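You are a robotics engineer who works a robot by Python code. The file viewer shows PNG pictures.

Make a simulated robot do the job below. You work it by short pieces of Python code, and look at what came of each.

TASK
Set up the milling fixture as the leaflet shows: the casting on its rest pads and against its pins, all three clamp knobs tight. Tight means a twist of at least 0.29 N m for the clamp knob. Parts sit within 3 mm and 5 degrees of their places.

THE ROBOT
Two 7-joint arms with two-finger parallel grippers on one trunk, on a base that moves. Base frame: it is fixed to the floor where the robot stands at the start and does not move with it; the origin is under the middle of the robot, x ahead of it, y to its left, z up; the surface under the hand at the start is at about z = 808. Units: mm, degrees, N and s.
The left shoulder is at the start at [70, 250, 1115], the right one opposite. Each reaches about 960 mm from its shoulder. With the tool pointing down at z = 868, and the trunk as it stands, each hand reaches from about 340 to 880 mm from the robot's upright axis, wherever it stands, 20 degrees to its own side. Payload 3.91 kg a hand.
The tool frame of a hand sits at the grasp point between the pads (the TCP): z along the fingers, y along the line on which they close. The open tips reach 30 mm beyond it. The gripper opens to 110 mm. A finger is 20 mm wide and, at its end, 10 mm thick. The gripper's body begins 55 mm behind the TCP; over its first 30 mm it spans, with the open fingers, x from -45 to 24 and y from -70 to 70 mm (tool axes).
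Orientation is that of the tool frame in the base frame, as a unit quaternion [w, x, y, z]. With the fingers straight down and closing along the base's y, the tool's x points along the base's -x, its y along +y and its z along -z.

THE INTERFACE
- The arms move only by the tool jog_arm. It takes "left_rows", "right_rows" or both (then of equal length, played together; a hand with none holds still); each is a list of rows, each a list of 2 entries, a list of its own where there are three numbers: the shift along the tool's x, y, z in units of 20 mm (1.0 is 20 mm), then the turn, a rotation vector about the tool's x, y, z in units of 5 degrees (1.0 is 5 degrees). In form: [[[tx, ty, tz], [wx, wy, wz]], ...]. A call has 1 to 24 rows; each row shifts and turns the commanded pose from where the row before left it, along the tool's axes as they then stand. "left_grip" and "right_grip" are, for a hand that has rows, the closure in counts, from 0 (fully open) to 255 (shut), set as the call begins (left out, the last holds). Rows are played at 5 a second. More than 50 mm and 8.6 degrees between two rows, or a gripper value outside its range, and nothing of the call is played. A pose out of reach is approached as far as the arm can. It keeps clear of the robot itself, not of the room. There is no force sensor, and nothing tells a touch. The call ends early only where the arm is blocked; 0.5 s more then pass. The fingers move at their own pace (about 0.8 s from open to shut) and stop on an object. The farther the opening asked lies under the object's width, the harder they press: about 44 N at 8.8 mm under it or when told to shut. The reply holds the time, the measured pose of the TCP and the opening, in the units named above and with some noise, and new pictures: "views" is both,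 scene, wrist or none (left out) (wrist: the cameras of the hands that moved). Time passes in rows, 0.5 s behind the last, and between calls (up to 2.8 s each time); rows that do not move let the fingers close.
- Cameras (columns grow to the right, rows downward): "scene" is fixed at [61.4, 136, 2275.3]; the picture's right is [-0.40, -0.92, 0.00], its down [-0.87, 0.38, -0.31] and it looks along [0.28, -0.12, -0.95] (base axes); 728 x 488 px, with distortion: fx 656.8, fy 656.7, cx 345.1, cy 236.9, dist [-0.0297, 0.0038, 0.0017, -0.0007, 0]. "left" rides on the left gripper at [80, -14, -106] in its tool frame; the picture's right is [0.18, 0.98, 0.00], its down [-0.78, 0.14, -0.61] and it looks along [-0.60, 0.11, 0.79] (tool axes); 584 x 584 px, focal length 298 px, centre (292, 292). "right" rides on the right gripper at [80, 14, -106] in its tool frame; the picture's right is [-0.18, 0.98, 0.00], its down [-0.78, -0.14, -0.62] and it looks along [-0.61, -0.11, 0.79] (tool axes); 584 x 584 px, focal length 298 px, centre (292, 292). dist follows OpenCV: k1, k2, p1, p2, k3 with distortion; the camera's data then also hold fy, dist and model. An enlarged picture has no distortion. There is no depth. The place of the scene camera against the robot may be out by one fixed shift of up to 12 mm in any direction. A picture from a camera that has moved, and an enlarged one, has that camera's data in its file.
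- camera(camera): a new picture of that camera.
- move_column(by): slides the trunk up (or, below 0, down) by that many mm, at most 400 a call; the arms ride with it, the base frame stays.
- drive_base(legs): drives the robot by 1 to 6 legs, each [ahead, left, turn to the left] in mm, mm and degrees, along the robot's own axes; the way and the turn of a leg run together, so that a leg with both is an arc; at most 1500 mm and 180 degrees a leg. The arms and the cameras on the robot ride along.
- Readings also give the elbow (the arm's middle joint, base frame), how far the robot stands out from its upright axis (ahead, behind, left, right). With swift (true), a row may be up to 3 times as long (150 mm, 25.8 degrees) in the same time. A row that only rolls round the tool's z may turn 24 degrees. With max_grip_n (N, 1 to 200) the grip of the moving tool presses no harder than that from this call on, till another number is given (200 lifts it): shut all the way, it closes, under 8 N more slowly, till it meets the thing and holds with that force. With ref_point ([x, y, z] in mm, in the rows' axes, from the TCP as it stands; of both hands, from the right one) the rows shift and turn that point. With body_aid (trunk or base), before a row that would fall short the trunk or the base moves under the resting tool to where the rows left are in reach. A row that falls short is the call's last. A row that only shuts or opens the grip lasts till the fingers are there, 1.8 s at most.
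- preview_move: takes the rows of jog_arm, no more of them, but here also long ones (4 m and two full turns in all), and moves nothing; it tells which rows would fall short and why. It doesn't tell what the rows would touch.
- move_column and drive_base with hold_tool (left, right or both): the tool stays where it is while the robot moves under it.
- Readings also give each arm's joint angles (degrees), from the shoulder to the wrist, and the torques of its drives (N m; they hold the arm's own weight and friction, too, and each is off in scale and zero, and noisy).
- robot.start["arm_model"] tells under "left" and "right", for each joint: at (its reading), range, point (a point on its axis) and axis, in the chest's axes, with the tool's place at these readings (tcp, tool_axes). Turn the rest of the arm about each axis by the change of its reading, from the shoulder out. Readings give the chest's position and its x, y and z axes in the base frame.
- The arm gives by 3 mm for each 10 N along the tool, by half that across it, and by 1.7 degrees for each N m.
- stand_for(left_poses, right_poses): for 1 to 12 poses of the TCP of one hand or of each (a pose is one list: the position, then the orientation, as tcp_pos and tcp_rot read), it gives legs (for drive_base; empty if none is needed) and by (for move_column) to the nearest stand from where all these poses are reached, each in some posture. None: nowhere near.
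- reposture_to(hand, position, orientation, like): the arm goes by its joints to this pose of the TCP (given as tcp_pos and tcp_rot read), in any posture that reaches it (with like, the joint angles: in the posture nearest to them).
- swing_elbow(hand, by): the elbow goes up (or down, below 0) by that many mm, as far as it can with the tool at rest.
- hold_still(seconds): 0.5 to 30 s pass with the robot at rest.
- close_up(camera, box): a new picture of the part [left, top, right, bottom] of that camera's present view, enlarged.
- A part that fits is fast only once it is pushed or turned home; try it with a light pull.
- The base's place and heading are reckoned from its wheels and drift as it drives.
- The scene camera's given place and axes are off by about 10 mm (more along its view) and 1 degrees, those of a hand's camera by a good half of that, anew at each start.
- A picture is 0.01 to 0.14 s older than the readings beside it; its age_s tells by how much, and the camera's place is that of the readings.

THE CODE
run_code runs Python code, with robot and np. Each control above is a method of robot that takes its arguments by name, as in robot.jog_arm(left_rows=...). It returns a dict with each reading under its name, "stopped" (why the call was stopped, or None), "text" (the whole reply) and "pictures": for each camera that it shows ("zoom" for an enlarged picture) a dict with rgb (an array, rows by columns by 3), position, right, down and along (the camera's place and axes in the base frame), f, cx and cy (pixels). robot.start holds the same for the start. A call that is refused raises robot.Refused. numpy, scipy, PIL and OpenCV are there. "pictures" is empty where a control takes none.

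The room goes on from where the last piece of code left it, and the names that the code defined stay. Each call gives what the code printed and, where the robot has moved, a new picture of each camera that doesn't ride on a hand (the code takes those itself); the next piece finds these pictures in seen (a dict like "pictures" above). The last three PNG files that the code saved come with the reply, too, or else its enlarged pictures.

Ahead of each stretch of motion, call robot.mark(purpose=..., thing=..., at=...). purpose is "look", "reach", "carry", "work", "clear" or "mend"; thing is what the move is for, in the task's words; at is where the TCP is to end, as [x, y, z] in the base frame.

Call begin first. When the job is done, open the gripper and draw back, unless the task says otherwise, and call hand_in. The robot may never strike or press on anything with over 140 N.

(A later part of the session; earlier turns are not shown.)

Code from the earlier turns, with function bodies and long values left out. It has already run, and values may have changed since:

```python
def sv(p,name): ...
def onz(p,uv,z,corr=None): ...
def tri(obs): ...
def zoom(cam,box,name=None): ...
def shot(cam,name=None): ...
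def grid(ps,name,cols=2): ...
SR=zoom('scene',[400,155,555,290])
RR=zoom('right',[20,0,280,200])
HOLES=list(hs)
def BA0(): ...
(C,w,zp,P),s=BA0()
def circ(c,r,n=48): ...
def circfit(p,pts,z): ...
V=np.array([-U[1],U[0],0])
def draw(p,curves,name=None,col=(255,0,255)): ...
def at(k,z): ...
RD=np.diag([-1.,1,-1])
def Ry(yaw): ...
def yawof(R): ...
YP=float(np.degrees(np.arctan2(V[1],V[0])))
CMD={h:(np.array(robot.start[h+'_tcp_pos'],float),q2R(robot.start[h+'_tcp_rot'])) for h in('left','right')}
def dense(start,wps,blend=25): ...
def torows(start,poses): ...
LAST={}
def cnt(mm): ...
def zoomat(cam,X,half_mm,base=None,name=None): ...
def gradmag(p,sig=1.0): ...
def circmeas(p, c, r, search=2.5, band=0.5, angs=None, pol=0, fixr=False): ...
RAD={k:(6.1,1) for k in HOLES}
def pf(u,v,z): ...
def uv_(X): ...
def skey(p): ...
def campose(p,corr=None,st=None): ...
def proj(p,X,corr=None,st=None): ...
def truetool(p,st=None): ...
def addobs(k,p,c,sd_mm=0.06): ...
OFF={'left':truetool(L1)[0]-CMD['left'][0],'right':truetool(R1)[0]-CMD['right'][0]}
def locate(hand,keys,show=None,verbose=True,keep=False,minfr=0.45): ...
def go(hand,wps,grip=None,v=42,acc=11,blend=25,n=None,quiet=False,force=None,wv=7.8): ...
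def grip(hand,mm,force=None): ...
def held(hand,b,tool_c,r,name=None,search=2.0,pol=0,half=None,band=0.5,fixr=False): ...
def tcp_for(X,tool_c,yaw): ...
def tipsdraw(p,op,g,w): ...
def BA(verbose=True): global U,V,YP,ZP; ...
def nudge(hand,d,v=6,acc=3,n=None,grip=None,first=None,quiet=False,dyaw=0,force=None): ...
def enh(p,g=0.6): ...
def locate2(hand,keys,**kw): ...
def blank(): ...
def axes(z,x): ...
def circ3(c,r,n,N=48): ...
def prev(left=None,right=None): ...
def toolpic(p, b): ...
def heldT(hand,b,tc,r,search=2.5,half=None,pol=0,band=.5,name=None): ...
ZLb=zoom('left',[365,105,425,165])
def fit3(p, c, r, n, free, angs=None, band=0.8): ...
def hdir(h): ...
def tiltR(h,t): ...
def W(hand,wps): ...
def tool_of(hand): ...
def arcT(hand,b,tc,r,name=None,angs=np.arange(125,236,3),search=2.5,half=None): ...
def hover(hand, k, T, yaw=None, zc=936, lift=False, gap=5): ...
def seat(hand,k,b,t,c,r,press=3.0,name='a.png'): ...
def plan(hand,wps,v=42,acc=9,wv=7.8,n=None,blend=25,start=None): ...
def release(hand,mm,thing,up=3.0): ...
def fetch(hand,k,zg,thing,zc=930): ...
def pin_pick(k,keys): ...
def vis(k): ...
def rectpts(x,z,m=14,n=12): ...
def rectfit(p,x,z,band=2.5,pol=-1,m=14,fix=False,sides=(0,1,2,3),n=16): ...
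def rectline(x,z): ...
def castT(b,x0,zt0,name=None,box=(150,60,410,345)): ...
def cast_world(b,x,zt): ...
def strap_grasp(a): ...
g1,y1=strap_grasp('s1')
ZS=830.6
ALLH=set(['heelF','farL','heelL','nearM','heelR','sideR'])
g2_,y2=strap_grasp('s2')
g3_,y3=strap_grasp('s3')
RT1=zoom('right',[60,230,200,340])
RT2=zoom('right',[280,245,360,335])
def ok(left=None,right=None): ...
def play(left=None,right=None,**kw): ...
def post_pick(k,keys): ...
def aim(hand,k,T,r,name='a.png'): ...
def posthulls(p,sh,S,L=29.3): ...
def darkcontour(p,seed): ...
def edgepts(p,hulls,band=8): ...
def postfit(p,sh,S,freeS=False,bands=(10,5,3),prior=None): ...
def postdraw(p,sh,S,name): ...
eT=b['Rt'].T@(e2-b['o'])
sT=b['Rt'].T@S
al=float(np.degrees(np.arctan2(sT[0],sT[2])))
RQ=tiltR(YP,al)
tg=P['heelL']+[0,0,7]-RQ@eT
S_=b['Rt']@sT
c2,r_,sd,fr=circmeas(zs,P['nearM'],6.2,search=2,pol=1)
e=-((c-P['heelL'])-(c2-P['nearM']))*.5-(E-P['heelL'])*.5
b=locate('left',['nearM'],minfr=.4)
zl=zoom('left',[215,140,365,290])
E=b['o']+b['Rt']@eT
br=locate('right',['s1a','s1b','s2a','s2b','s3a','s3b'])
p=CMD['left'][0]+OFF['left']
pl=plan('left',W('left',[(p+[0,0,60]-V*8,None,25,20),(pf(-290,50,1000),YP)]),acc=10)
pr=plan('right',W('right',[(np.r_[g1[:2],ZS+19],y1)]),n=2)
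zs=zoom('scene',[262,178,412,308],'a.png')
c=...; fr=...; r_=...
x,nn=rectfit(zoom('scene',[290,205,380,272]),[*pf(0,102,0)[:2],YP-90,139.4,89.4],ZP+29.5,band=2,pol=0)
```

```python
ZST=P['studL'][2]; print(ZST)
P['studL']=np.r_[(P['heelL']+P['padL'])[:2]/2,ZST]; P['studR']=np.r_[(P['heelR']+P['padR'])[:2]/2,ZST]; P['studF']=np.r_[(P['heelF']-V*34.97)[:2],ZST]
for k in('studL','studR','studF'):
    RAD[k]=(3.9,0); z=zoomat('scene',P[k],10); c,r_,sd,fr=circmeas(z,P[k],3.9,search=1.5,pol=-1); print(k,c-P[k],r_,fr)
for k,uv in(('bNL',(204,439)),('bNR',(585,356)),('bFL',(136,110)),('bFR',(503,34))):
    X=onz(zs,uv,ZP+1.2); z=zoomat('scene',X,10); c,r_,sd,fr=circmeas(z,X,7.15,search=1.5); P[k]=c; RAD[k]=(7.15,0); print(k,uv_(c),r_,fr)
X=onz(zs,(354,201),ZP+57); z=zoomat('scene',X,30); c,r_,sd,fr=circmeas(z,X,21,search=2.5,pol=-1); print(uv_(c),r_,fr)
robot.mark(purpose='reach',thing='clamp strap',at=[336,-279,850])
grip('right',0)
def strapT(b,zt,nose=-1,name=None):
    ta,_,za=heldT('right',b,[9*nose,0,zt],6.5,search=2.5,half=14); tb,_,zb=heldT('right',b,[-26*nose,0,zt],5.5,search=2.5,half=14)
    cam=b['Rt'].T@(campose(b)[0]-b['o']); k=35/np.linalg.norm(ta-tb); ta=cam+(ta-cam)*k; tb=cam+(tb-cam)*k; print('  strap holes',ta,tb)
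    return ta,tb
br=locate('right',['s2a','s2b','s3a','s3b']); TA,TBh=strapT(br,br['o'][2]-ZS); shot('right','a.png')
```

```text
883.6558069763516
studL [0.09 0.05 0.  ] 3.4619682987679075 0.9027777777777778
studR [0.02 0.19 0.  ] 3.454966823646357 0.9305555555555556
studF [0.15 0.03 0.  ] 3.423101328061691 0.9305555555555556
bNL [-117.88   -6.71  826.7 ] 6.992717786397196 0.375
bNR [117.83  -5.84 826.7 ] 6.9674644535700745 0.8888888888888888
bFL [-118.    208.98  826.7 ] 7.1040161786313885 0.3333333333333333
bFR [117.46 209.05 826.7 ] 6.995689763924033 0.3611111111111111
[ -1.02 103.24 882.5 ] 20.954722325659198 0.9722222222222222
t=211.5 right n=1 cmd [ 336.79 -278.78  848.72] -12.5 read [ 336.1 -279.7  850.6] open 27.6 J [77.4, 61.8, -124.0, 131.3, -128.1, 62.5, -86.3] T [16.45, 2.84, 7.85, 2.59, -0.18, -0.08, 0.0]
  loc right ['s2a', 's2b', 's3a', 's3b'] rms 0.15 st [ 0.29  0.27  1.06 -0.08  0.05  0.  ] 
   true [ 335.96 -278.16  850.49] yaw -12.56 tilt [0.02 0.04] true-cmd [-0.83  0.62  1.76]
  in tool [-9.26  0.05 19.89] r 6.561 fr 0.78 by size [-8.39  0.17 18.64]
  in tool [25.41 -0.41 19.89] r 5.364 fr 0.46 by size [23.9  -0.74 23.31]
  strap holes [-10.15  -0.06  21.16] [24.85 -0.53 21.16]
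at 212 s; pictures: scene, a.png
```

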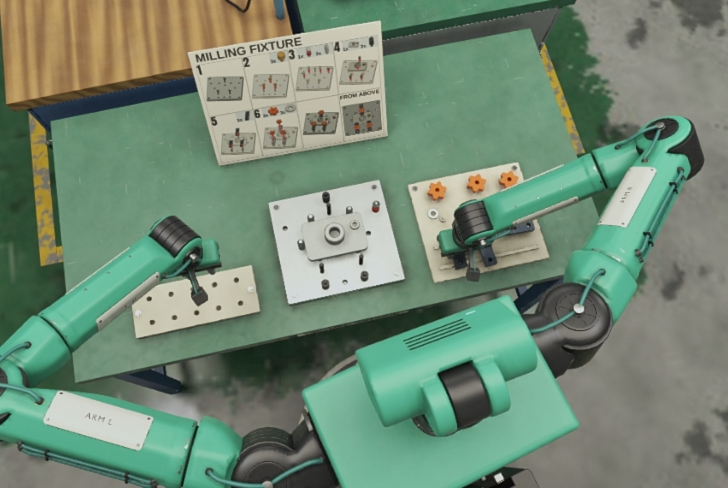

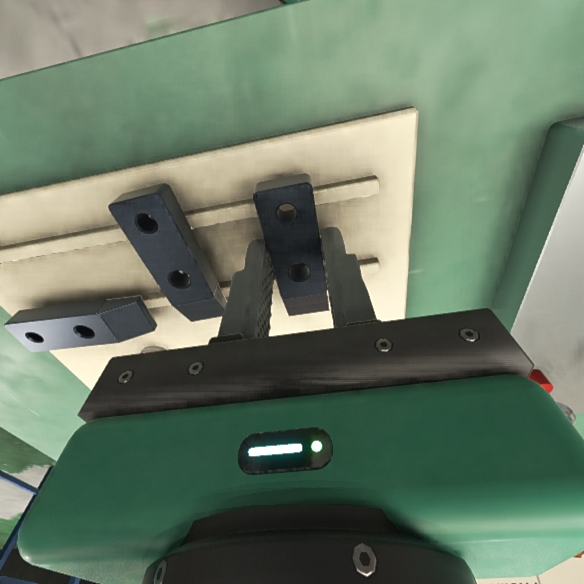

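```python
for k in('studL','studR','studF'): RAD[k]=(3.45,-1)
P['cb']=pf(-1.0,103.2,882.5); RAD['cb']=(20.95,0)
TA=np.array([-9.26,0.0,19.9]); OFF['right']=np.array([-0.6,0.0,1.2])
def carry(hand,tg,yaw,zc,thing,lift=45):
    robot.mark(purpose='carry',thing=thing,at=[float(x) for x in np.round(tg)])
    p=CMD[hand][0]+OFF[hand]
    w=W(hand,[(p+[0,0,lift],None,0,12),(np.r_[p[:2],zc],None,25,20),(np.r_[tg[:2],zc],yaw,min(25,zc-tg[2]),32),(tg,yaw,0,20)])
    ps=plan(hand,w,acc=8)
    if len(ps)>24: ps=plan(hand,w,acc=8,n=24)
    return play(**{hand:ps})
tg=tcp_for(P['studL']+[0,0,5+14],TA,YP)
carry('right',tg,YP,936,'clamp strap')
LM=['studL','studR','studF','nearM','sideR','farL','bNR']
br=locate('right',LM,'b.png'); shot('right','a.png')
ta,_,za=heldT('right',br,TA,6.5,search=1.5,half=14); tb,_,zb=heldT('right',br,TA+[35,0,0],5.5,search=1.5,half=14)
grid([draw(za,[circ(br['o']+br['Rt']@ta,6.5)]),draw(zb,[circ(br['o']+br['Rt']@tb,5.5)])],'c.png')
print(br['o']+br['Rt']@ta-P['studL'],br['o']+br['Rt']@tb-P['heelL'])
```

```text
t=216.4 right n=19 cmd [416.29  23.58 921.36] -12.2 read [415.9  22.9 920. ] open 27.7 J [80.6, 14.8, -106.2, 111.8, -106.1, 76.6, -67.3] T [29.13, -0.32, 13.44, 1.54, 0.09, 0.05, -0.01]
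  loc right ['studR', 'nearM', 'farL', 'bNR'] rms 0.04 st [ 0.57  1.16  0.47 -0.01 -0.1  -0.06] 
   true [415.82  23.3  921.5 ] yaw -12.52 tilt [ 0.01 -0.08] true-cmd [-0.48 -0.28  0.15]
  in tool [-9.28  0.05 19.9 ] r 6.542 fr 0.72 by size [-8.67  0.13 19.03]
  in tool [25.46 -0.43 19.9 ] r 5.32 fr 0.32 by size [23.46 -0.87 24.44]
[ 0.14 -0.32 17.95] [ 0.29 -0.65 76.09]
at 216 s; pictures: scene, b.png, a.png, c.png
```

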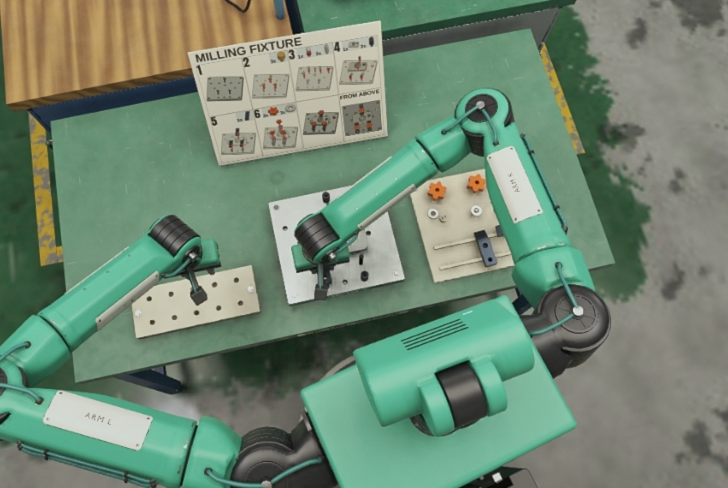

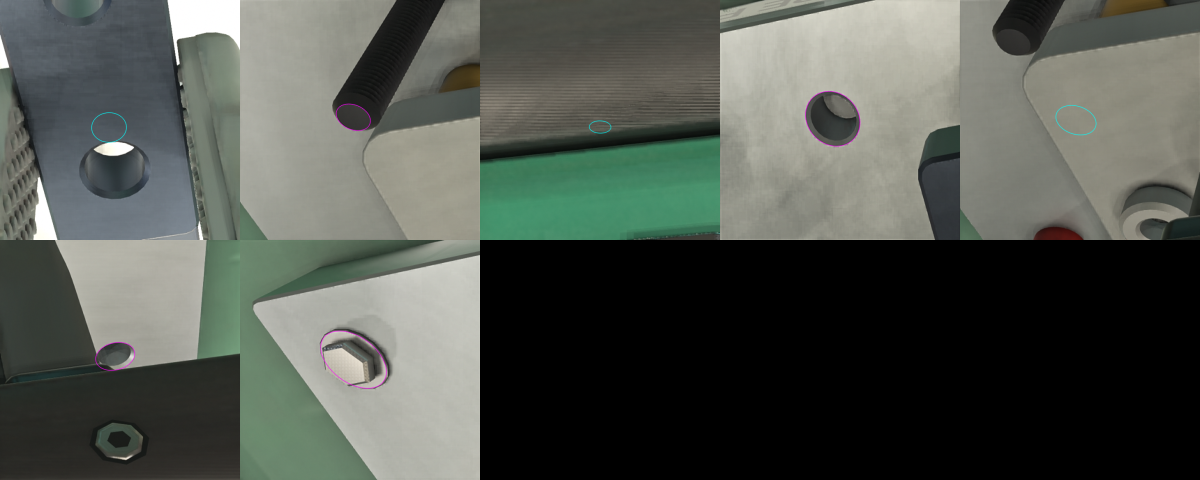

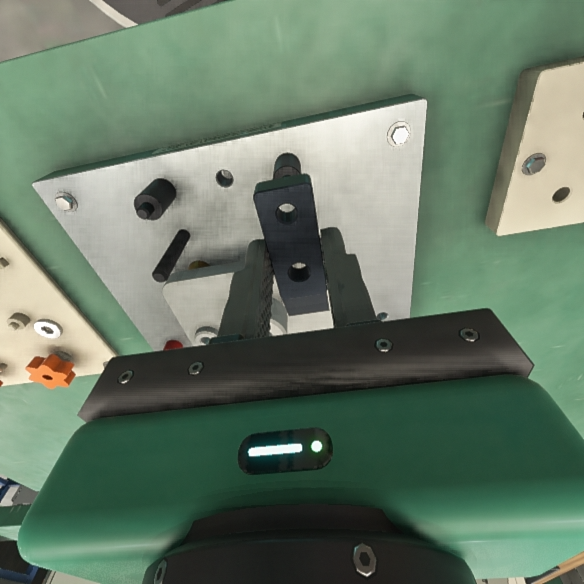

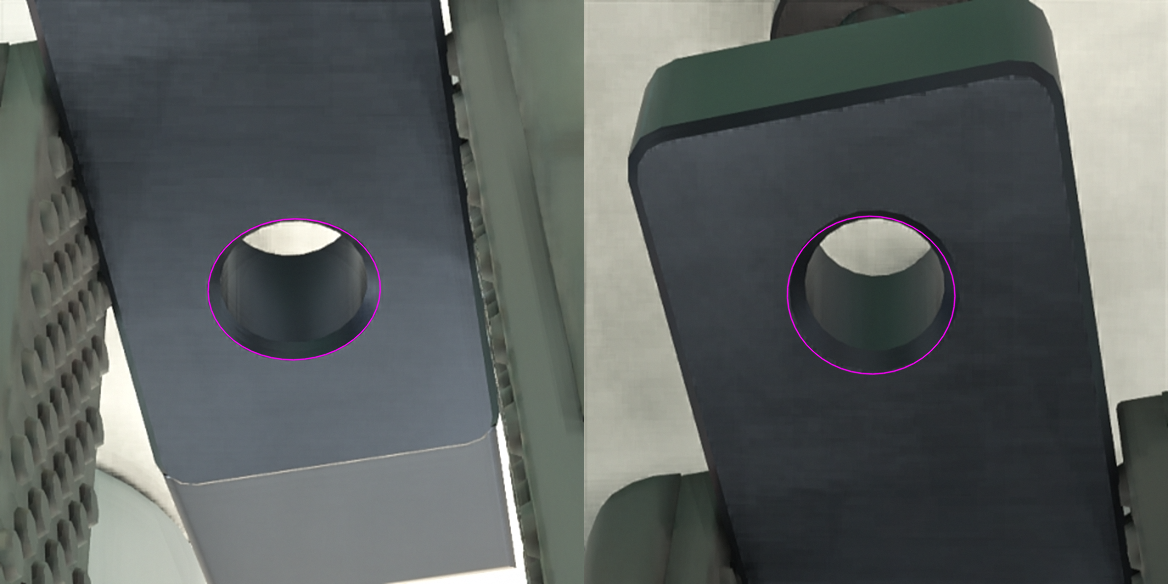

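```python
def lay_strap(b,ta,k,heel,dyaw=0):
    c=b['o']+b['Rt']@ta; e=P[k]-c
    robot.mark(purpose='carry',thing='clamp strap',at=[float(x) for x in np.round(b['o']+[e[0],e[1],ZP+43.5-c[2]])])
    nudge('right',[e[0],e[1],ZP+43.5-2.0-c[2]],first=[e[0],e[1],-2],v=5,acc=3,dyaw=dyaw)
    b=locate('right',LM); t,_,z=heldT('right',b,ta,6.5,search=1.0,half=30); c=b['o']+b['Rt']@t; print('  strap top',c-P[k],'above plate',c[2]-ZP); sv(z,'a.png'); return b,c[2]-ZP
br,h=lay_strap(br,ta,'studL','heelL',dyaw=-0.1)
```

```text
t=218.4 right n=9 cmd [416.15  23.9  886.75] -12.3 read [415.1  24.  888.7] open 27.7 J [77.8, 14.3, -108.3, 109.5, -109.2, 74.5, -67.7] T [26.13, -0.23, 11.39, 0.74, 0.06, -0.06, -0.13]
  loc right ['studL', 'studR', 'nearM', 'bNR'] rms 0.05 st [ 0.26  0.22  1.35 -0.02  0.01 -0.07] 
   true [415.38  23.77 889.15] yaw -12.45 tilt [ 0.04 -0.08] true-cmd [-0.77 -0.13  2.4 ]
  in tool [-9.27  0.06 19.9 ] r 6.546 fr 0.67 by size [-8.6   0.14 18.95]
  strap top [ -0.29   0.17 -14.4 ] above plate 43.76159567600314
at 218 s; pictures: scene, a.png
```

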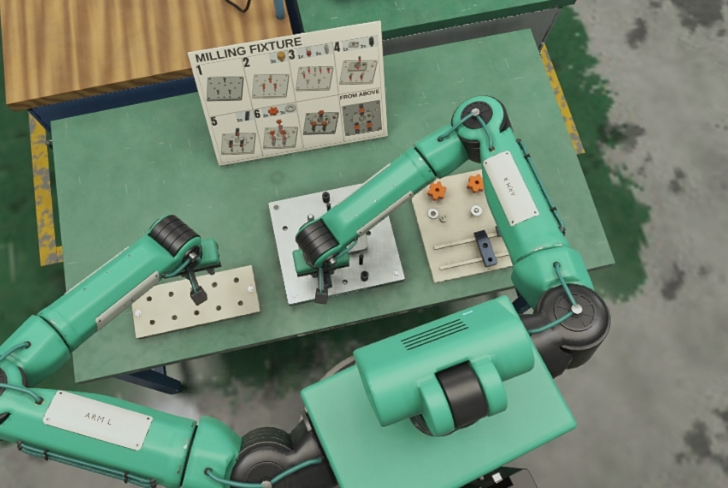

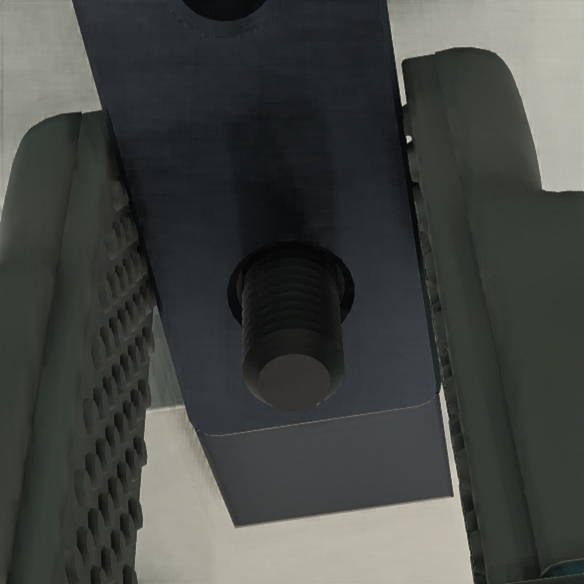

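```python
def fetch_r(X,yaw,thing,zc=932,op=None):
    robot.mark(purpose='reach',thing=thing,at=[float(x) for x in np.round(X)])
    p=CMD['right'][0]+OFF['right']
    w=W('right',[(np.r_[p[:2],zc],None,22),(np.r_[X[:2],zc],yaw,30),(X,yaw,0,25)]); ps=plan('right',w,acc=11)
    if len(ps)>24: ps=plan('right',w,acc=11,n=24)
    return play(right=ps,**({} if op is None else {'right_grip':cnt(op)}))
release('right',44,'clamp strap',up=1.5)
OFF['right']=np.array([-0.8,0.2,1.3])
fetch_r(np.r_[g2_[:2],ZS+19.5],y2,'clamp strap')
br=locate('right',['s2a','s2b','s3a','s3b']); ta,_,z=heldT('right',br,[-9,0,br['o'][2]-ZS],6.5,search=3,half=14)
if abs(ta[1])<2.5:
    grip('right',0)
    br=locate('right',['s3a','s3b']); TA,t2,z=heldT('right',br,[ta[0],0,br['o'][2]-ZS],6.5,search=1.5,half=14)
    OFF['right']=np.array([-0.6,-0.2,0.6]); tg=tcp_for(P['studR']+[0,0,5+14],TA,YP)
    carry('right',tg,YP,932,'clamp strap')
    if LAST['right_opening']>25:
        br=locate('right',LM,'b.png'); ta,_,za=heldT('right',br,TA,6.5,search=1.5,half=14); tb,_,zb=heldT('right',br,TA+[35,0,0],5.5,search=1.5,half=14)
        print(br['o']+br['Rt']@ta-P['studR'],br['o']+br['Rt']@tb-P['heelR'])
```

```text
t=219.2 right n=1 cmd [416.15  23.9  888.25] -12.3 read [414.6  24.4 888.6] open 43.5 J [77.8, 14.2, -108.3, 109.4, -109.1, 74.6, -67.7] T [28.2, -0.12, 12.0, 1.22, -0.04, 0.1, -0.05]
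t=223.5 right n=16 cmd [ 314.97 -342.19  848.8 ] -8.9 read [ 316.6 -343.3  850.1] open 43.5 J [78.5, 74.2, -125.9, 132.3, -128.1, 60.0, -100.9] T [11.72, 2.87, 7.84, 2.91, 0.03, 0.18, -0.01]
  loc right ['s2a', 's2b', 's3a', 's3b'] rms 0.17 st [-0.57 -1.06  0.63 -0.04  0.03 -0.01] 
   true [ 315.67 -342.04  850.66] yaw -9.28 tilt [-0.22 -0.24] true-cmd [0.71 0.15 1.86]
  in tool [-7.75 -0.22 20.06] r 6.4 fr 0.5 by size [-9.2  -0.42 22.18]
t=224.5 right n=1 cmd [ 314.97 -342.19  848.8 ] -8.9 read [ 315.7 -341.7  849.8] open 28.0 J [78.3, 74.1, -125.9, 132.4, -128.6, 60.0, -100.9] T [13.29, 2.89, 7.77, 3.5, -0.03, 0.16, -0.12]
  loc right ['s3a', 's3b'] rms 0.03 st [-0.72 -0.31  1.77 -0.   -0.   -0.02] 
   true [ 314.4  -340.65  851.43] yaw -8.84 tilt [ 0.12 -0.24] true-cmd [-0.57  1.53  2.63]
  in tool [-8.75 -0.12 20.83] r 6.482 fr 0.51 by size [-9.01 -0.16 21.21]
t=229.3 right n=18 cmd [397.78 -64.08 922.89] -12.2 read [397.6 -64.2 924.3] open 28.0 J [80.1, 28.4, -106.9, 122.9, -109.7, 77.1, -69.4] T [26.38, 1.01, 12.14, 2.41, -0.05, -0.06, -0.07]
  loc right ['studL', 'nearM', 'farL', 'bNR'] rms 0.04 st [ 0.47 -0.24  0.66 -0.06 -0.    0.02] 
   true [397.27 -64.39 924.23] yaw -12.5 tilt [-0.08 -0.03] true-cmd [-0.51 -0.31  1.34]
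  in tool [-8.75 -0.2  20.83] r 6.472 fr 0.56 by size [-9.16 -0.26 21.42]
  in tool [26.43  0.05 20.83] r 5.409 fr 0.43 by size [25.46 -0.16 23.1 ]
[ 0.03 -0.24 19.73] [-0.1   0.22 77.93]
at 229 s; pictures: scene, b.png
```

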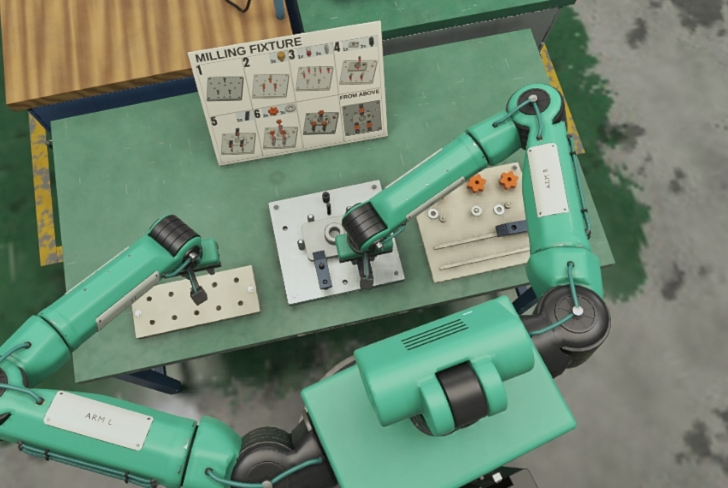

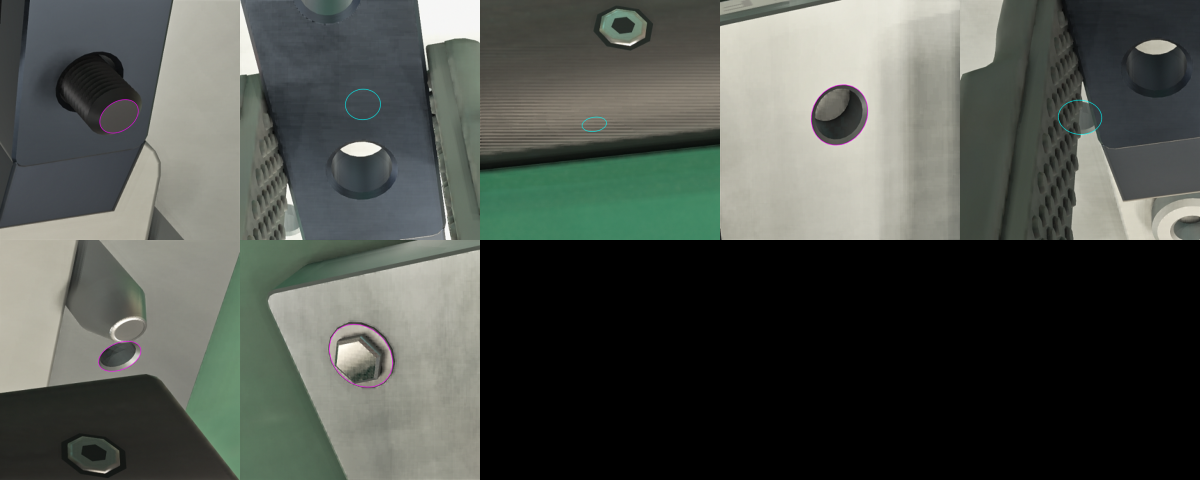

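```python
br,h=lay_strap(br,ta,'studR','heelR',dyaw=0.4)
if 42.5<h<45:
    release('right',46,'clamp strap',up=1.5)
    OFF['right']=np.array([0.0,0.2,1.8])
    fetch_r(np.r_[g3_[:2],ZS+19.5],y3-180,'clamp strap')
    br=locate('right',['s3a','s3b']); ta,_,z=heldT('right',br,[9,0,br['o'][2]-ZS],6.5,search=3,half=14); tb,_,z=heldT('right',br,[-26,0,br['o'][2]-ZS],5.5,search=3,half=14); shot('right','b.png')
```

```text
t=231.3 right n=9 cmd [397.75 -63.84 886.51] -11.8 read [397.7 -65.4 887.9] open 28.0 J [76.9, 27.7, -109.1, 120.1, -113.6, 74.9, -70.5] T [21.74, 0.33, 9.3, 2.36, 0.24, -0.43, -0.09]
  loc right ['studL', 'studR', 'nearM', 'bNR'] rms 0.05 st [ 0.16 -0.86  0.69 -0.02 -0.01 -0.03] 
   true [397.54 -64.61 888.82] yaw -11.92 tilt [-0.06 -0.05] true-cmd [-0.21 -0.77  2.31]
  in tool [-8.56 -0.2  20.83] r 6.599 fr 0.64 by size [-7.15 -0.01 18.8 ]
  strap top [  0.14  -0.33 -15.68] above plate 42.48222585898611
at 231 s; pictures: scene, a.png
```

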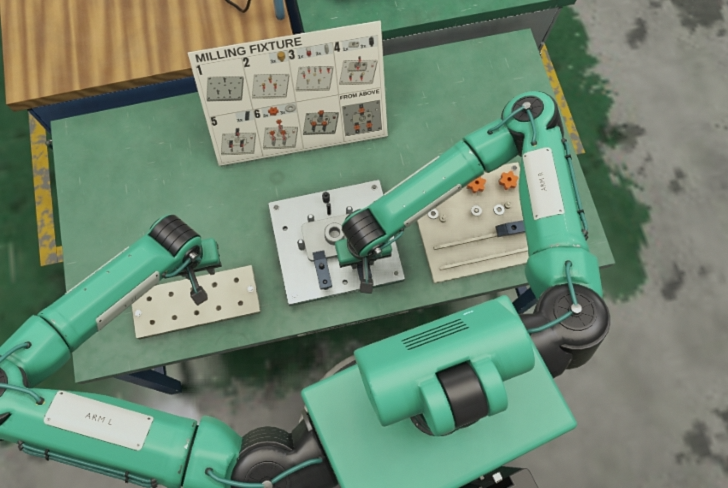

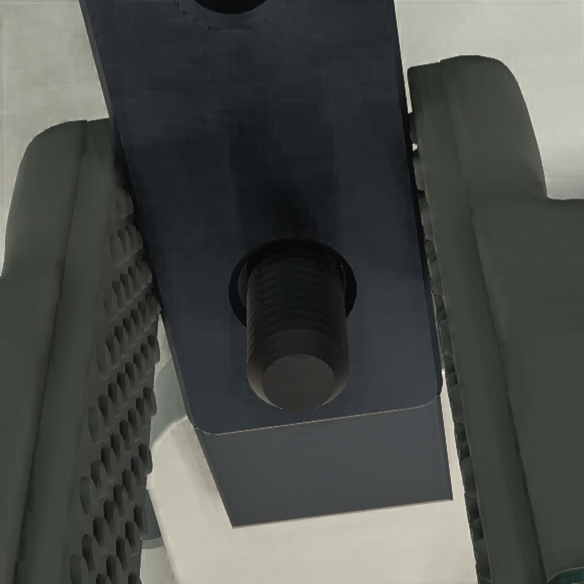

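```python
release('right',46,'clamp strap',up=1.0)
OFF['right']=np.array([0.0,0.2,1.8])
fetch_r(np.r_[g3_[:2],ZS+19.5],y3-180,'clamp strap')
br=locate('right',['s3a','s3b']); ta,_,z=heldT('right',br,[9,0,br['o'][2]-ZS],6.5,search=3,half=14); tb,_,z=heldT('right',br,[-26,0,br['o'][2]-ZS],5.5,search=3,half=14); shot('right','b.png')
```

```text
t=232.4 right n=1 cmd [397.75 -63.84 887.51] -11.8 read [396.5 -63.7 885.8] open 46.7 J [76.8, 27.7, -109.2, 120.0, -113.6, 74.8, -70.6] T [26.16, 0.68, 11.14, 2.03, -0.02, 0.05, 0.01]
t=237.5 right n=20 cmd [ 331.32 -434.12  848.3 ] -104.9 read [ 330.9 -436.1  849.1] open 46.7 J [65.9, 86.1, -109.0, 124.5, -119.5, 56.6, -27.6] T [8.84, 6.1, 8.96, 1.82, -0.1, 0.12, -0.04]
  loc right ['s3a', 's3b'] rms 0.03 st [ 0.27  0.79  2.4  -0.01  0.   -0.01] 
   true [ 330.74 -433.92  851.25] yaw -104.73 tilt [0.23 0.15] true-cmd [-0.58  0.2   2.95]
  in tool [ 8.77  0.46 20.65] r 6.377 fr 0.46 by size [ 7.31  0.22 23.25]
  in tool [-26.28   0.44  20.65] r 5.604 fr 1.0 by size [-24.23   0.66  18.14]
at 238 s; pictures: scene, b.png
```

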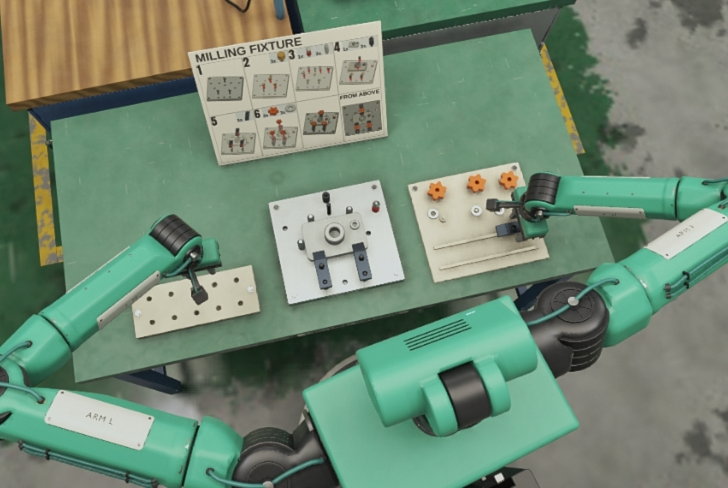

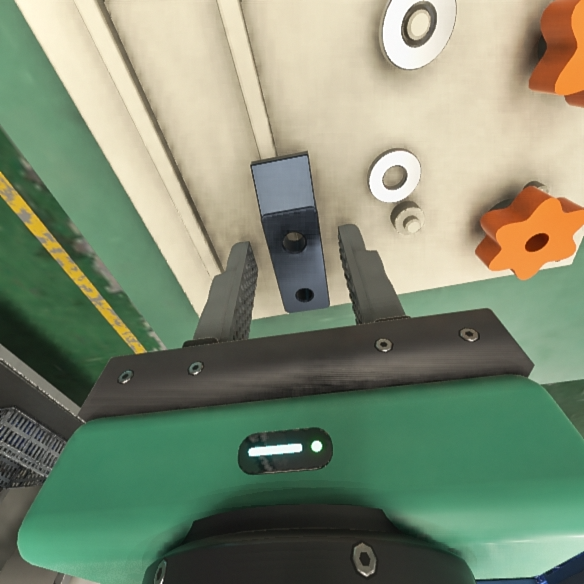

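```python
W3z=zoom('right',[350,135,460,245]); W2z=zoom('right',[360,0,470,90]); K3z=zoom('right',[464,165,584,290]); grid([W3z,W2z,K3z],'c.png',3)
grip('right',0)
br=tool_of('right'); TA,t2,z=heldT('right',br,[8.9,0,20.0],6.5,search=1.5,half=14); TBh,t2,z=heldT('right',br,[-26.1,0,20.0],5.55,search=1.5,half=14)
TA=np.r_[TBh[0]+35,TA[1:]]
OFF['right']=np.array([-0.5,-0.4,1.2]); tg=tcp_for(P['studF']+[0,0,5+14],TA,YP)
carry('right',tg,YP,938,'clamp strap')
if LAST['right_opening']>25:
    br=locate('right',LM+['cb'],'b.png'); ta,_,za=heldT('right',br,TA,6.5,search=1.5,half=14); tb,_,zb=heldT('right',br,TA-[35,0,0],5.55,search=1.5,half=14)
    print(br['o']+br['Rt']@ta-P['studF'],br['o']+br['Rt']@tb-P['heelF']); shot('right','a.png')
```

```text
t=238.3 right n=1 cmd [ 331.32 -434.12  848.3 ] -104.9 read [ 330.8 -436.1  849.2] open 27.3 J [65.9, 86.1, -109.0, 124.5, -119.3, 56.6, -27.3] T [8.89, 6.58, 8.93, 2.98, 0.15, -0.06, -0.17]
  in tool [ 9.23 -0.06 20.  ] r 6.359 fr 0.5 by size [ 7.55 -0.34 22.98]
  in tool [-25.65  -0.05  20.  ] r 5.571 fr 1.0 by size [-25.23  -0.    19.49]
t=244.0 right n=24 cmd [555.65 -52.15 921.46] -12.2 read [555.5 -53.9 922.5] open 27.3 J [81.5, 23.5, -103.0, 96.6, -100.6, 75.0, -91.9] T [32.31, 0.71, 13.26, 0.7, -0.01, 0.05, -0.07]
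  loc right ['sideR', 'farL', 'cb'] rms 0.1 st [ 0.5  -0.74  0.5   0.01  0.11 -0.09] 
   true [554.95 -52.43 922.61] yaw -12.64 tilt [ 0.11 -0.39] true-cmd [-0.7  -0.28  1.16]
  in tool [ 9.23  0.04 20.  ] r 6.384 fr 0.46 by size [ 7.85 -0.19 22.46]
  in tool [-25.61  -0.05  20.  ] r 5.574 fr 0.85 by size [-25.13   0.01  19.41]
[-0.01  0.12 18.93] [-0.21 -0.18 77.2 ]
at 244 s; pictures: scene, c.png, b.png, a.png
```

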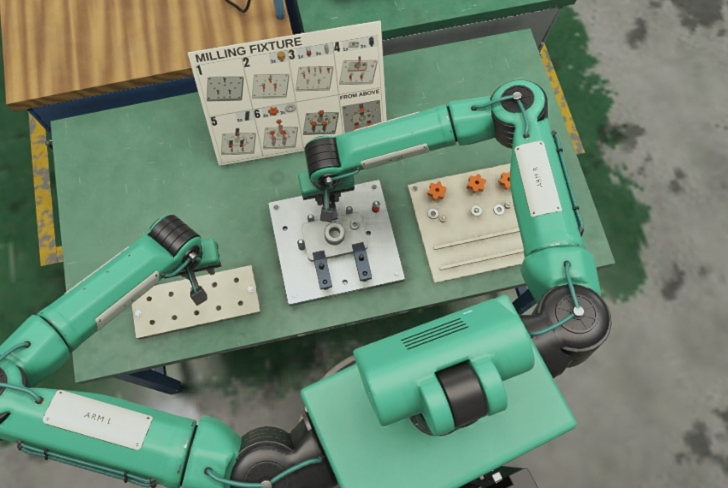

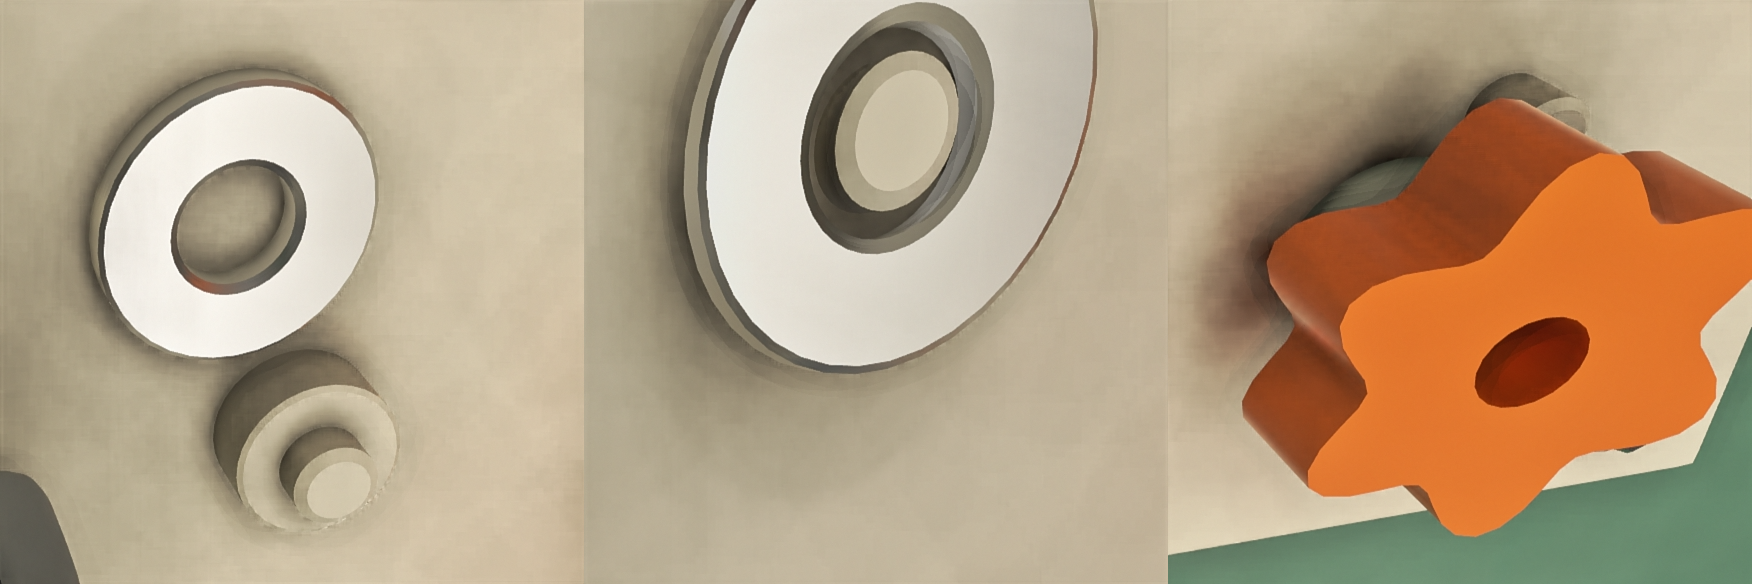

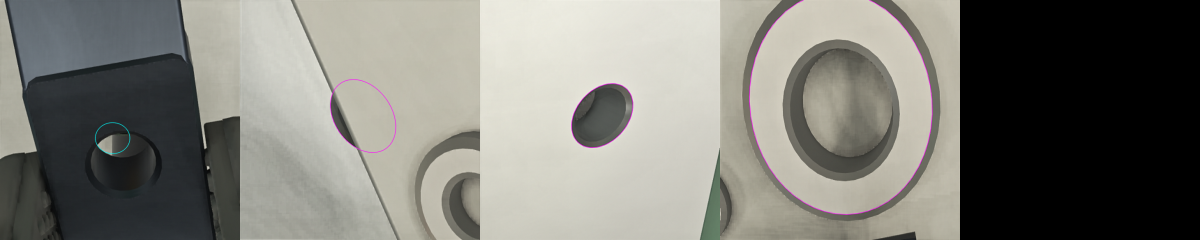

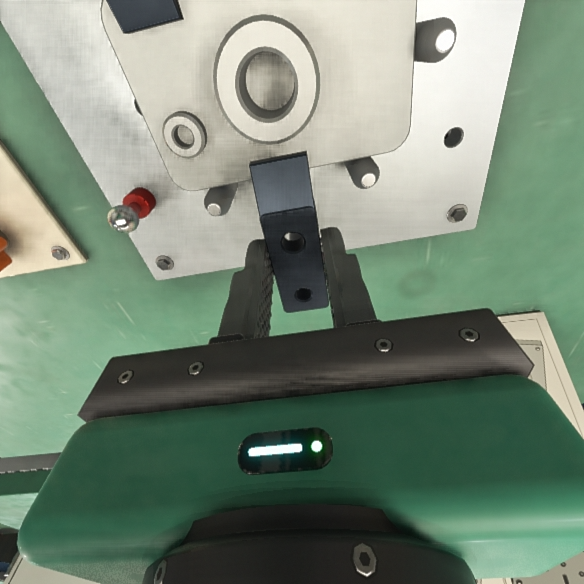

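```python
LM=['studL','studR','studF','nearM','farL','bNR','cb']
br,h=lay_strap(br,np.r_[tb[0]+35,ta[1:]],'studF','heelF',dyaw=0.3)
ZW=813.5
for k,zz,ps in(('w1',ZW,(SR,RR,RT2)),('w3',ZW,(SR,RR,RT1,W3z)),('w2',ZW+9,(SR,RR))):
    for p in ps:
        c,r_,sd,fr=circmeas(p,np.r_[P[k][:2],zz],11.6,search=2.5,band=.6); print(k,p['cam'],uv_(c),round(r_,2),round(fr,2))
print(uv_(tri([(SR,(474,175.5)),(W3z,(339,487)),(RT1,(405,434))])[0]))
print(uv_(tri([(SR,(359,199.8)),(ZLb,(150,346)),(RR,(317.6,260))])[0]))
print(uv_(tri([(SR,(441.2,196.2)),(ZLb,(147,257)),(W3z,(239,224))])[0]))
```

```text
t=246.1 right n=9 cmd [555.82 -52.3  885.87] -11.9 read [555.1 -52.5 889. ] open 27.3 J [79.3, 22.7, -105.0, 93.9, -101.9, 71.9, -93.4] T [28.81, 1.25, 11.36, -0.05, -0.25, -0.07, -0.06]
  loc right ['studF', 'farL', 'cb'] rms 0.08 st [ 0.43 -0.27  0.22  0.13  0.01 -0.  ] 
   true [555.53 -53.35 888.45] yaw -12.08 tilt [-0.11 -0.01] true-cmd [-0.29 -1.05  2.58]
  in tool [ 9.55  0.01 20.  ] r 6.555 fr 0.69 by size [10.17  0.12 18.88]
  strap top [  0.16  -0.71 -15.18] above plate 42.97278943059757
w1 scene [240.46 119.77 813.5 ] 12.39 0.53
w1 right [240.38 119.69 813.5 ] 12.49 0.43
w1 right [240.06 119.71 813.5 ] 12.47 0.56
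w3 scene [396.12  95.69 813.5 ] 12.39 0.42
w3 right [395.78  95.73 813.5 ] 12.3 0.33
w3 right [393.1   97.07 813.5 ] 11.68 0.15
w3 right [395.55  94.99 813.5 ] 11.54 0.31
w2 scene [339.85 102.25 822.5 ] 12.32 0.54
w2 right [340.03 102.15 822.5 ] 12.51 0.62
[418.23 101.71 824.93]
[339.57 101.8  823.56]
[396.05  95.74 812.71]
at 246 s; pictures: scene, a.png
```

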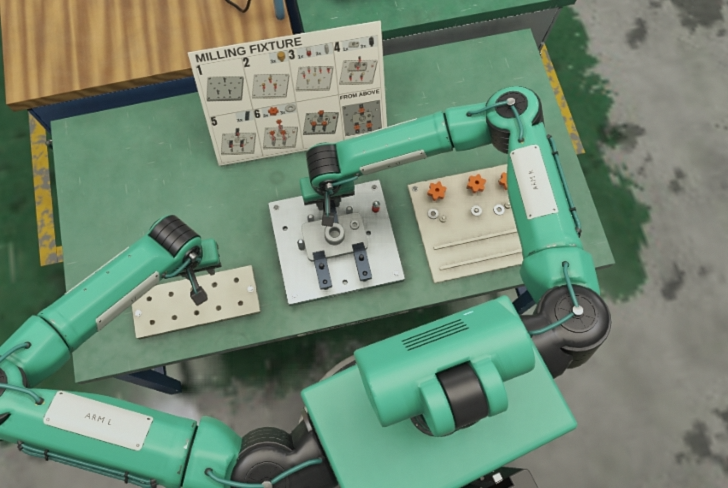

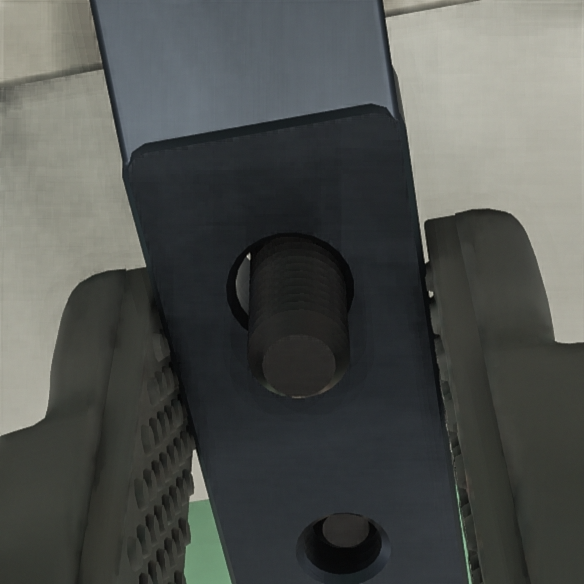

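```python
P['w1']=pf(240.3,119.7,813.4); P['w2']=pf(339.7,101.9,823.5); P['w3']=pf(396.0,95.7,813.4); ZRT=810.4
P['peg1']=pf(259.4,102.1,824.4); P['peg3']=pf(418.6,101.9,824.4)
for k in('w1','w2','w3'): RAD[k]=(12.1,0)
release('right',42,'clamp strap',up=1.3)
OFF['right']=np.array([-0.2,0.0,1.9])
fetch_r(at('w1',ZRT+34),YP+20,'washer',zc=930)
br=tool_of('right'); zw=zoomat('right',P['w1'],32,br,'a.png'); print(br['o']-P['w1'])
q=toolpic(zw,br)
for r0 in (12.5,12.0,6.3,5.3):
    c,r_,sd,fr=circmeas(q,RD@(br['Rt'].T@(P['w1']-br['o'])),r0,search=2.5,band=.3); print(r0,RD@c,r_,fr)
shot('right','b.png')
```

```text
t=246.9 right n=1 cmd [555.82 -52.3  887.17] -11.9 read [556.9 -54.  885.8] open 41.6 J [79.2, 22.6, -105.1, 93.9, -102.0, 71.8, -93.3] T [31.22, -0.18, 12.52, 0.2, -0.21, 0.1, -0.04]
t=250.6 right n=13 cmd [ 447.38 -275.11  842.5 ] 7.8 read [ 447.1 -277.   843.7] open 41.6 J [76.8, 55.7, -114.3, 115.6, -114.5, 62.4, -119.8] T [21.24, 2.7, 10.25, 1.65, 0.01, 0.14, -0.07]
[ 0.07 -2.2  29.7 ]
12.5 [ 0.5   1.49 29.7 ] 12.659043856375707 0.625
12.0 [ 0.19  1.26 29.7 ] 12.352654249440175 0.9861111111111112
6.3 [ 0.19  1.25 29.7 ] 6.2438574195434215 0.9027777777777778
5.3 [ 0.65  1.31 29.7 ] 5.392216995228015 0.8611111111111112
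at 251 s; pictures: scene, a.png, b.png
```

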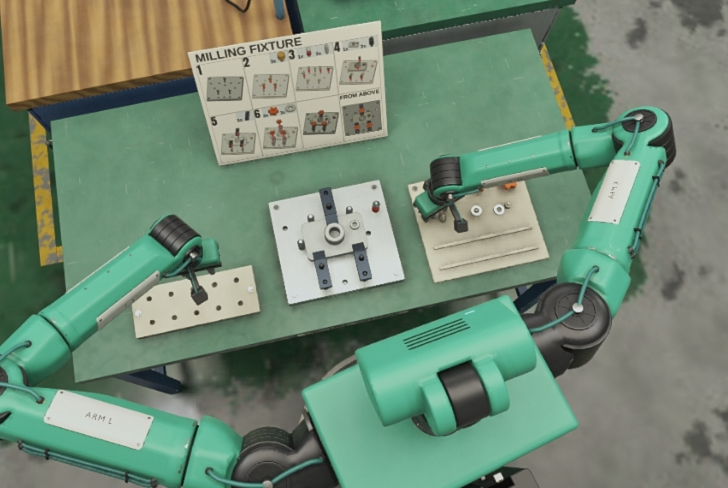

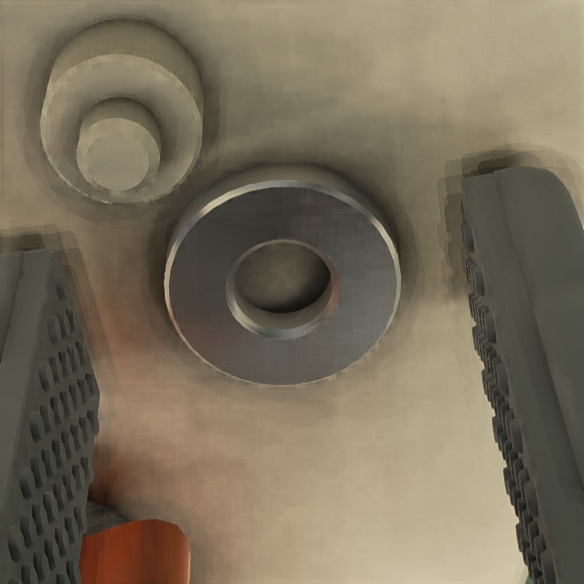

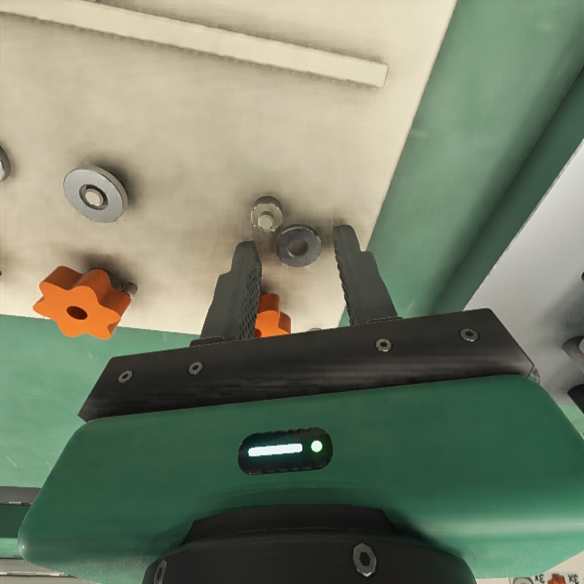

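```python
def washT(b,zt,x0=(0,0),name=None,search=2.5):
    t,t2,z=heldT('right',b,[x0[0],x0[1],zt],12.35,search=search,half=24,band=.25,name=name)
    ti,ti2,z=heldT('right',b,t,6.25,search=.6,half=12,band=.25); return t,t2,ti
play(right=[(CMD['right'][0]+br['Rt']@np.array([0.2,1.25,2.2]),CMD['right'][1]),(CMD['right'][0]+br['Rt']@np.array([0.2,1.25,4.0]),CMD['right'][1])])
br=tool_of('right'); t,t2,ti=washT(br,27); print(br['o'],br['o']-CMD['right'][0])
```

```text
t=251.4 right n=2 cmd [ 447.02 -273.89  838.5 ] 7.8 read [ 446.2 -275.4  839.2] open 41.6 J [76.3, 55.3, -114.4, 115.3, -114.9, 62.2, -119.4] T [22.23, 2.36, 9.91, 1.18, -0.16, -0.01, -0.04]
  in tool [-1.14 -0.77 27.  ] r 12.465 fr 0.97 by size [-0.35 -0.65 25.69]
  in tool [-1.14 -0.77 27.  ] r 6.296 fr 0.96 by size [-0.52 -0.68 25.97]
[ 445.89 -274.5   839.04] [-1.12 -0.61  0.54]
at 251 s; pictures: scene, 954_zoom.png, 955_zoom.png
```

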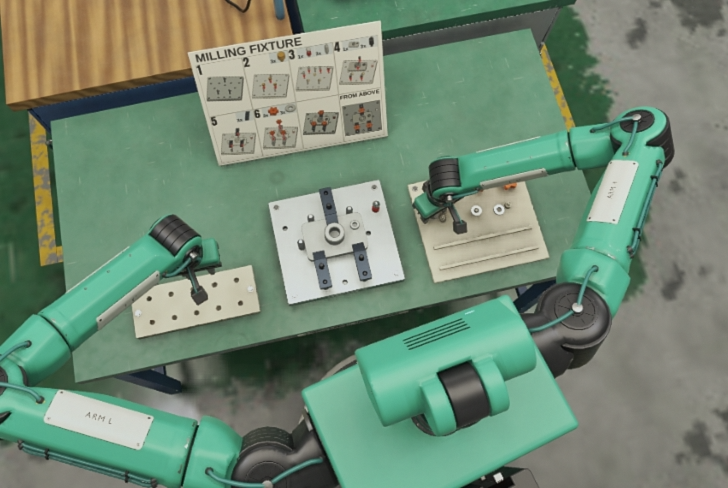

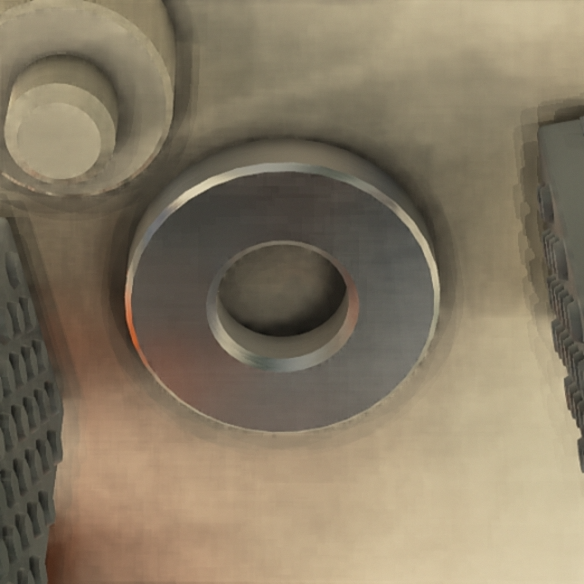

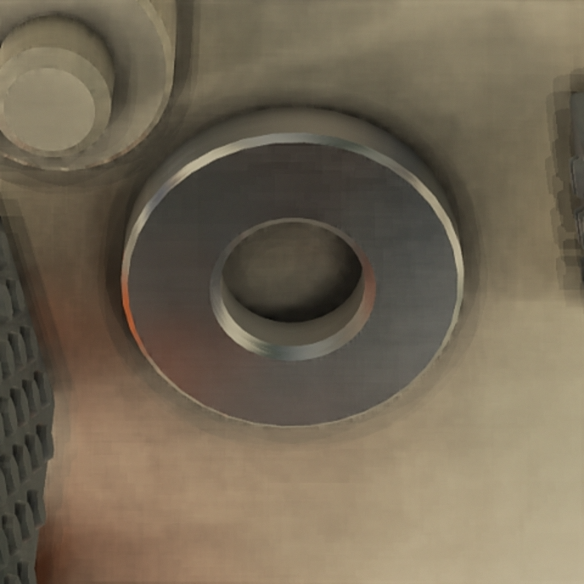

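```python
play(right=[(CMD['right'][0]+br['Rt']@np.array([0,-0.5,1.3]),CMD['right'][1])]*2,right_grip=255,max_grip_n=20)
if LAST['right_opening']>26.5: play(right=[CMD['right']],right_grip=255)
br=tool_of('right'); t,t2,ti=washT(br,26.5,name='a.png'); print(br['o'],br['o']-CMD['right'][0])
```

```text
t=252.7 right n=2 cmd [ 447.08 -274.39  837.2 ] 7.8 read [ 445.6 -274.3  838.5] open 24.7 J [76.1, 55.2, -114.4, 115.2, -115.2, 62.1, -119.5] T [21.46, 2.81, 9.13, 0.96, 0.01, 0.12, -0.1]
  in tool [-1.15 -0.07 26.5 ] r 12.524 fr 0.9 by size [ 0.05  0.11 24.54]
  in tool [-1.36 -0.1  26.5 ] r 6.174 fr 0.67 by size [-2.42 -0.25 28.24]
[ 446.11 -274.59  838.13] [-0.97 -0.2   0.93]
at 253 s; pictures: scene, a.png
```

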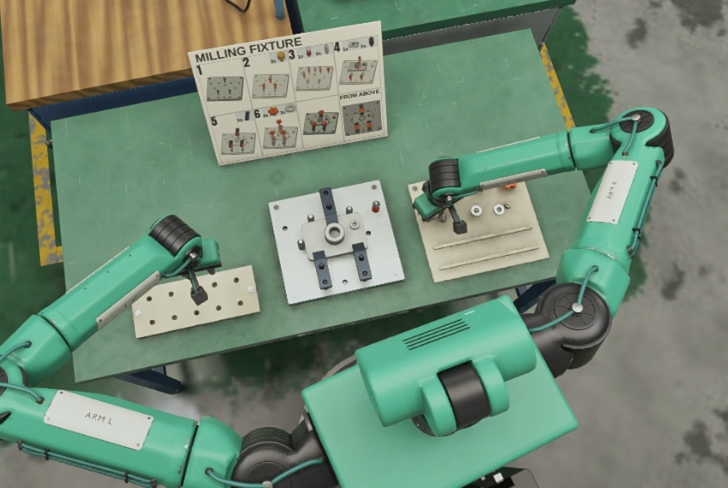

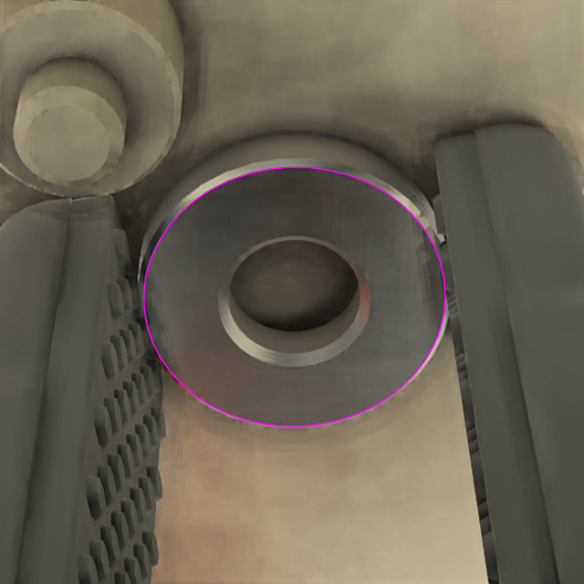

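```python
def washT(b,t0,name=None,search=2.0):
    t,t2,z=heldT('right',b,t0,12.5,search=search,half=24,band=.25,name=name); return t,t2
t,TW=washT(br,[-1,0,26.3])
TW=(t+TW)/2
OFF['right']=np.array([-0.6,-0.3,0.6]); tg=tcp_for(P['studL']+[0,0,4.5+4],TW,YP+20)
carry('right',tg,YP+20,926,'washer',lift=40)
if LAST['right_opening']>23:
    br=locate('right',LM,'b.png'); t,t2=washT(br,TW,'a.png'); c=br['o']+br['Rt']@t; print(c-P['studL'])
```

```text
in tool [-1.03 -0.04 26.3 ] r 12.504 fr 0.93 by size [-1.   -0.03 26.26]
t=257.4 right n=18 cmd [424.33  21.82 917.83] 7.8 read [423.4  21.5 916.9] open 24.4 J [79.4, 15.3, -105.2, 110.6, -106.6, 77.3, -89.2] T [28.65, -0.39, 11.9, 1.51, 0.05, 0.19, -0.11]
  loc right ['studR', 'nearM', 'bNR', 'cb'] rms 0.07 st [ 1.03 -1.12 -0.02 -0.05  0.1   0.09] 
   true [423.82  22.14 916.78] yaw 7.75 tilt [ 0.04 -0.23] true-cmd [-0.51  0.31 -1.06]
  in tool [-1.13 -0.06 26.28] r 12.59 fr 0.74 by size [-0.51  0.03 25.27]
[0.23 0.5  6.84]
at 257 s; pictures: scene, b.png, a.png
```

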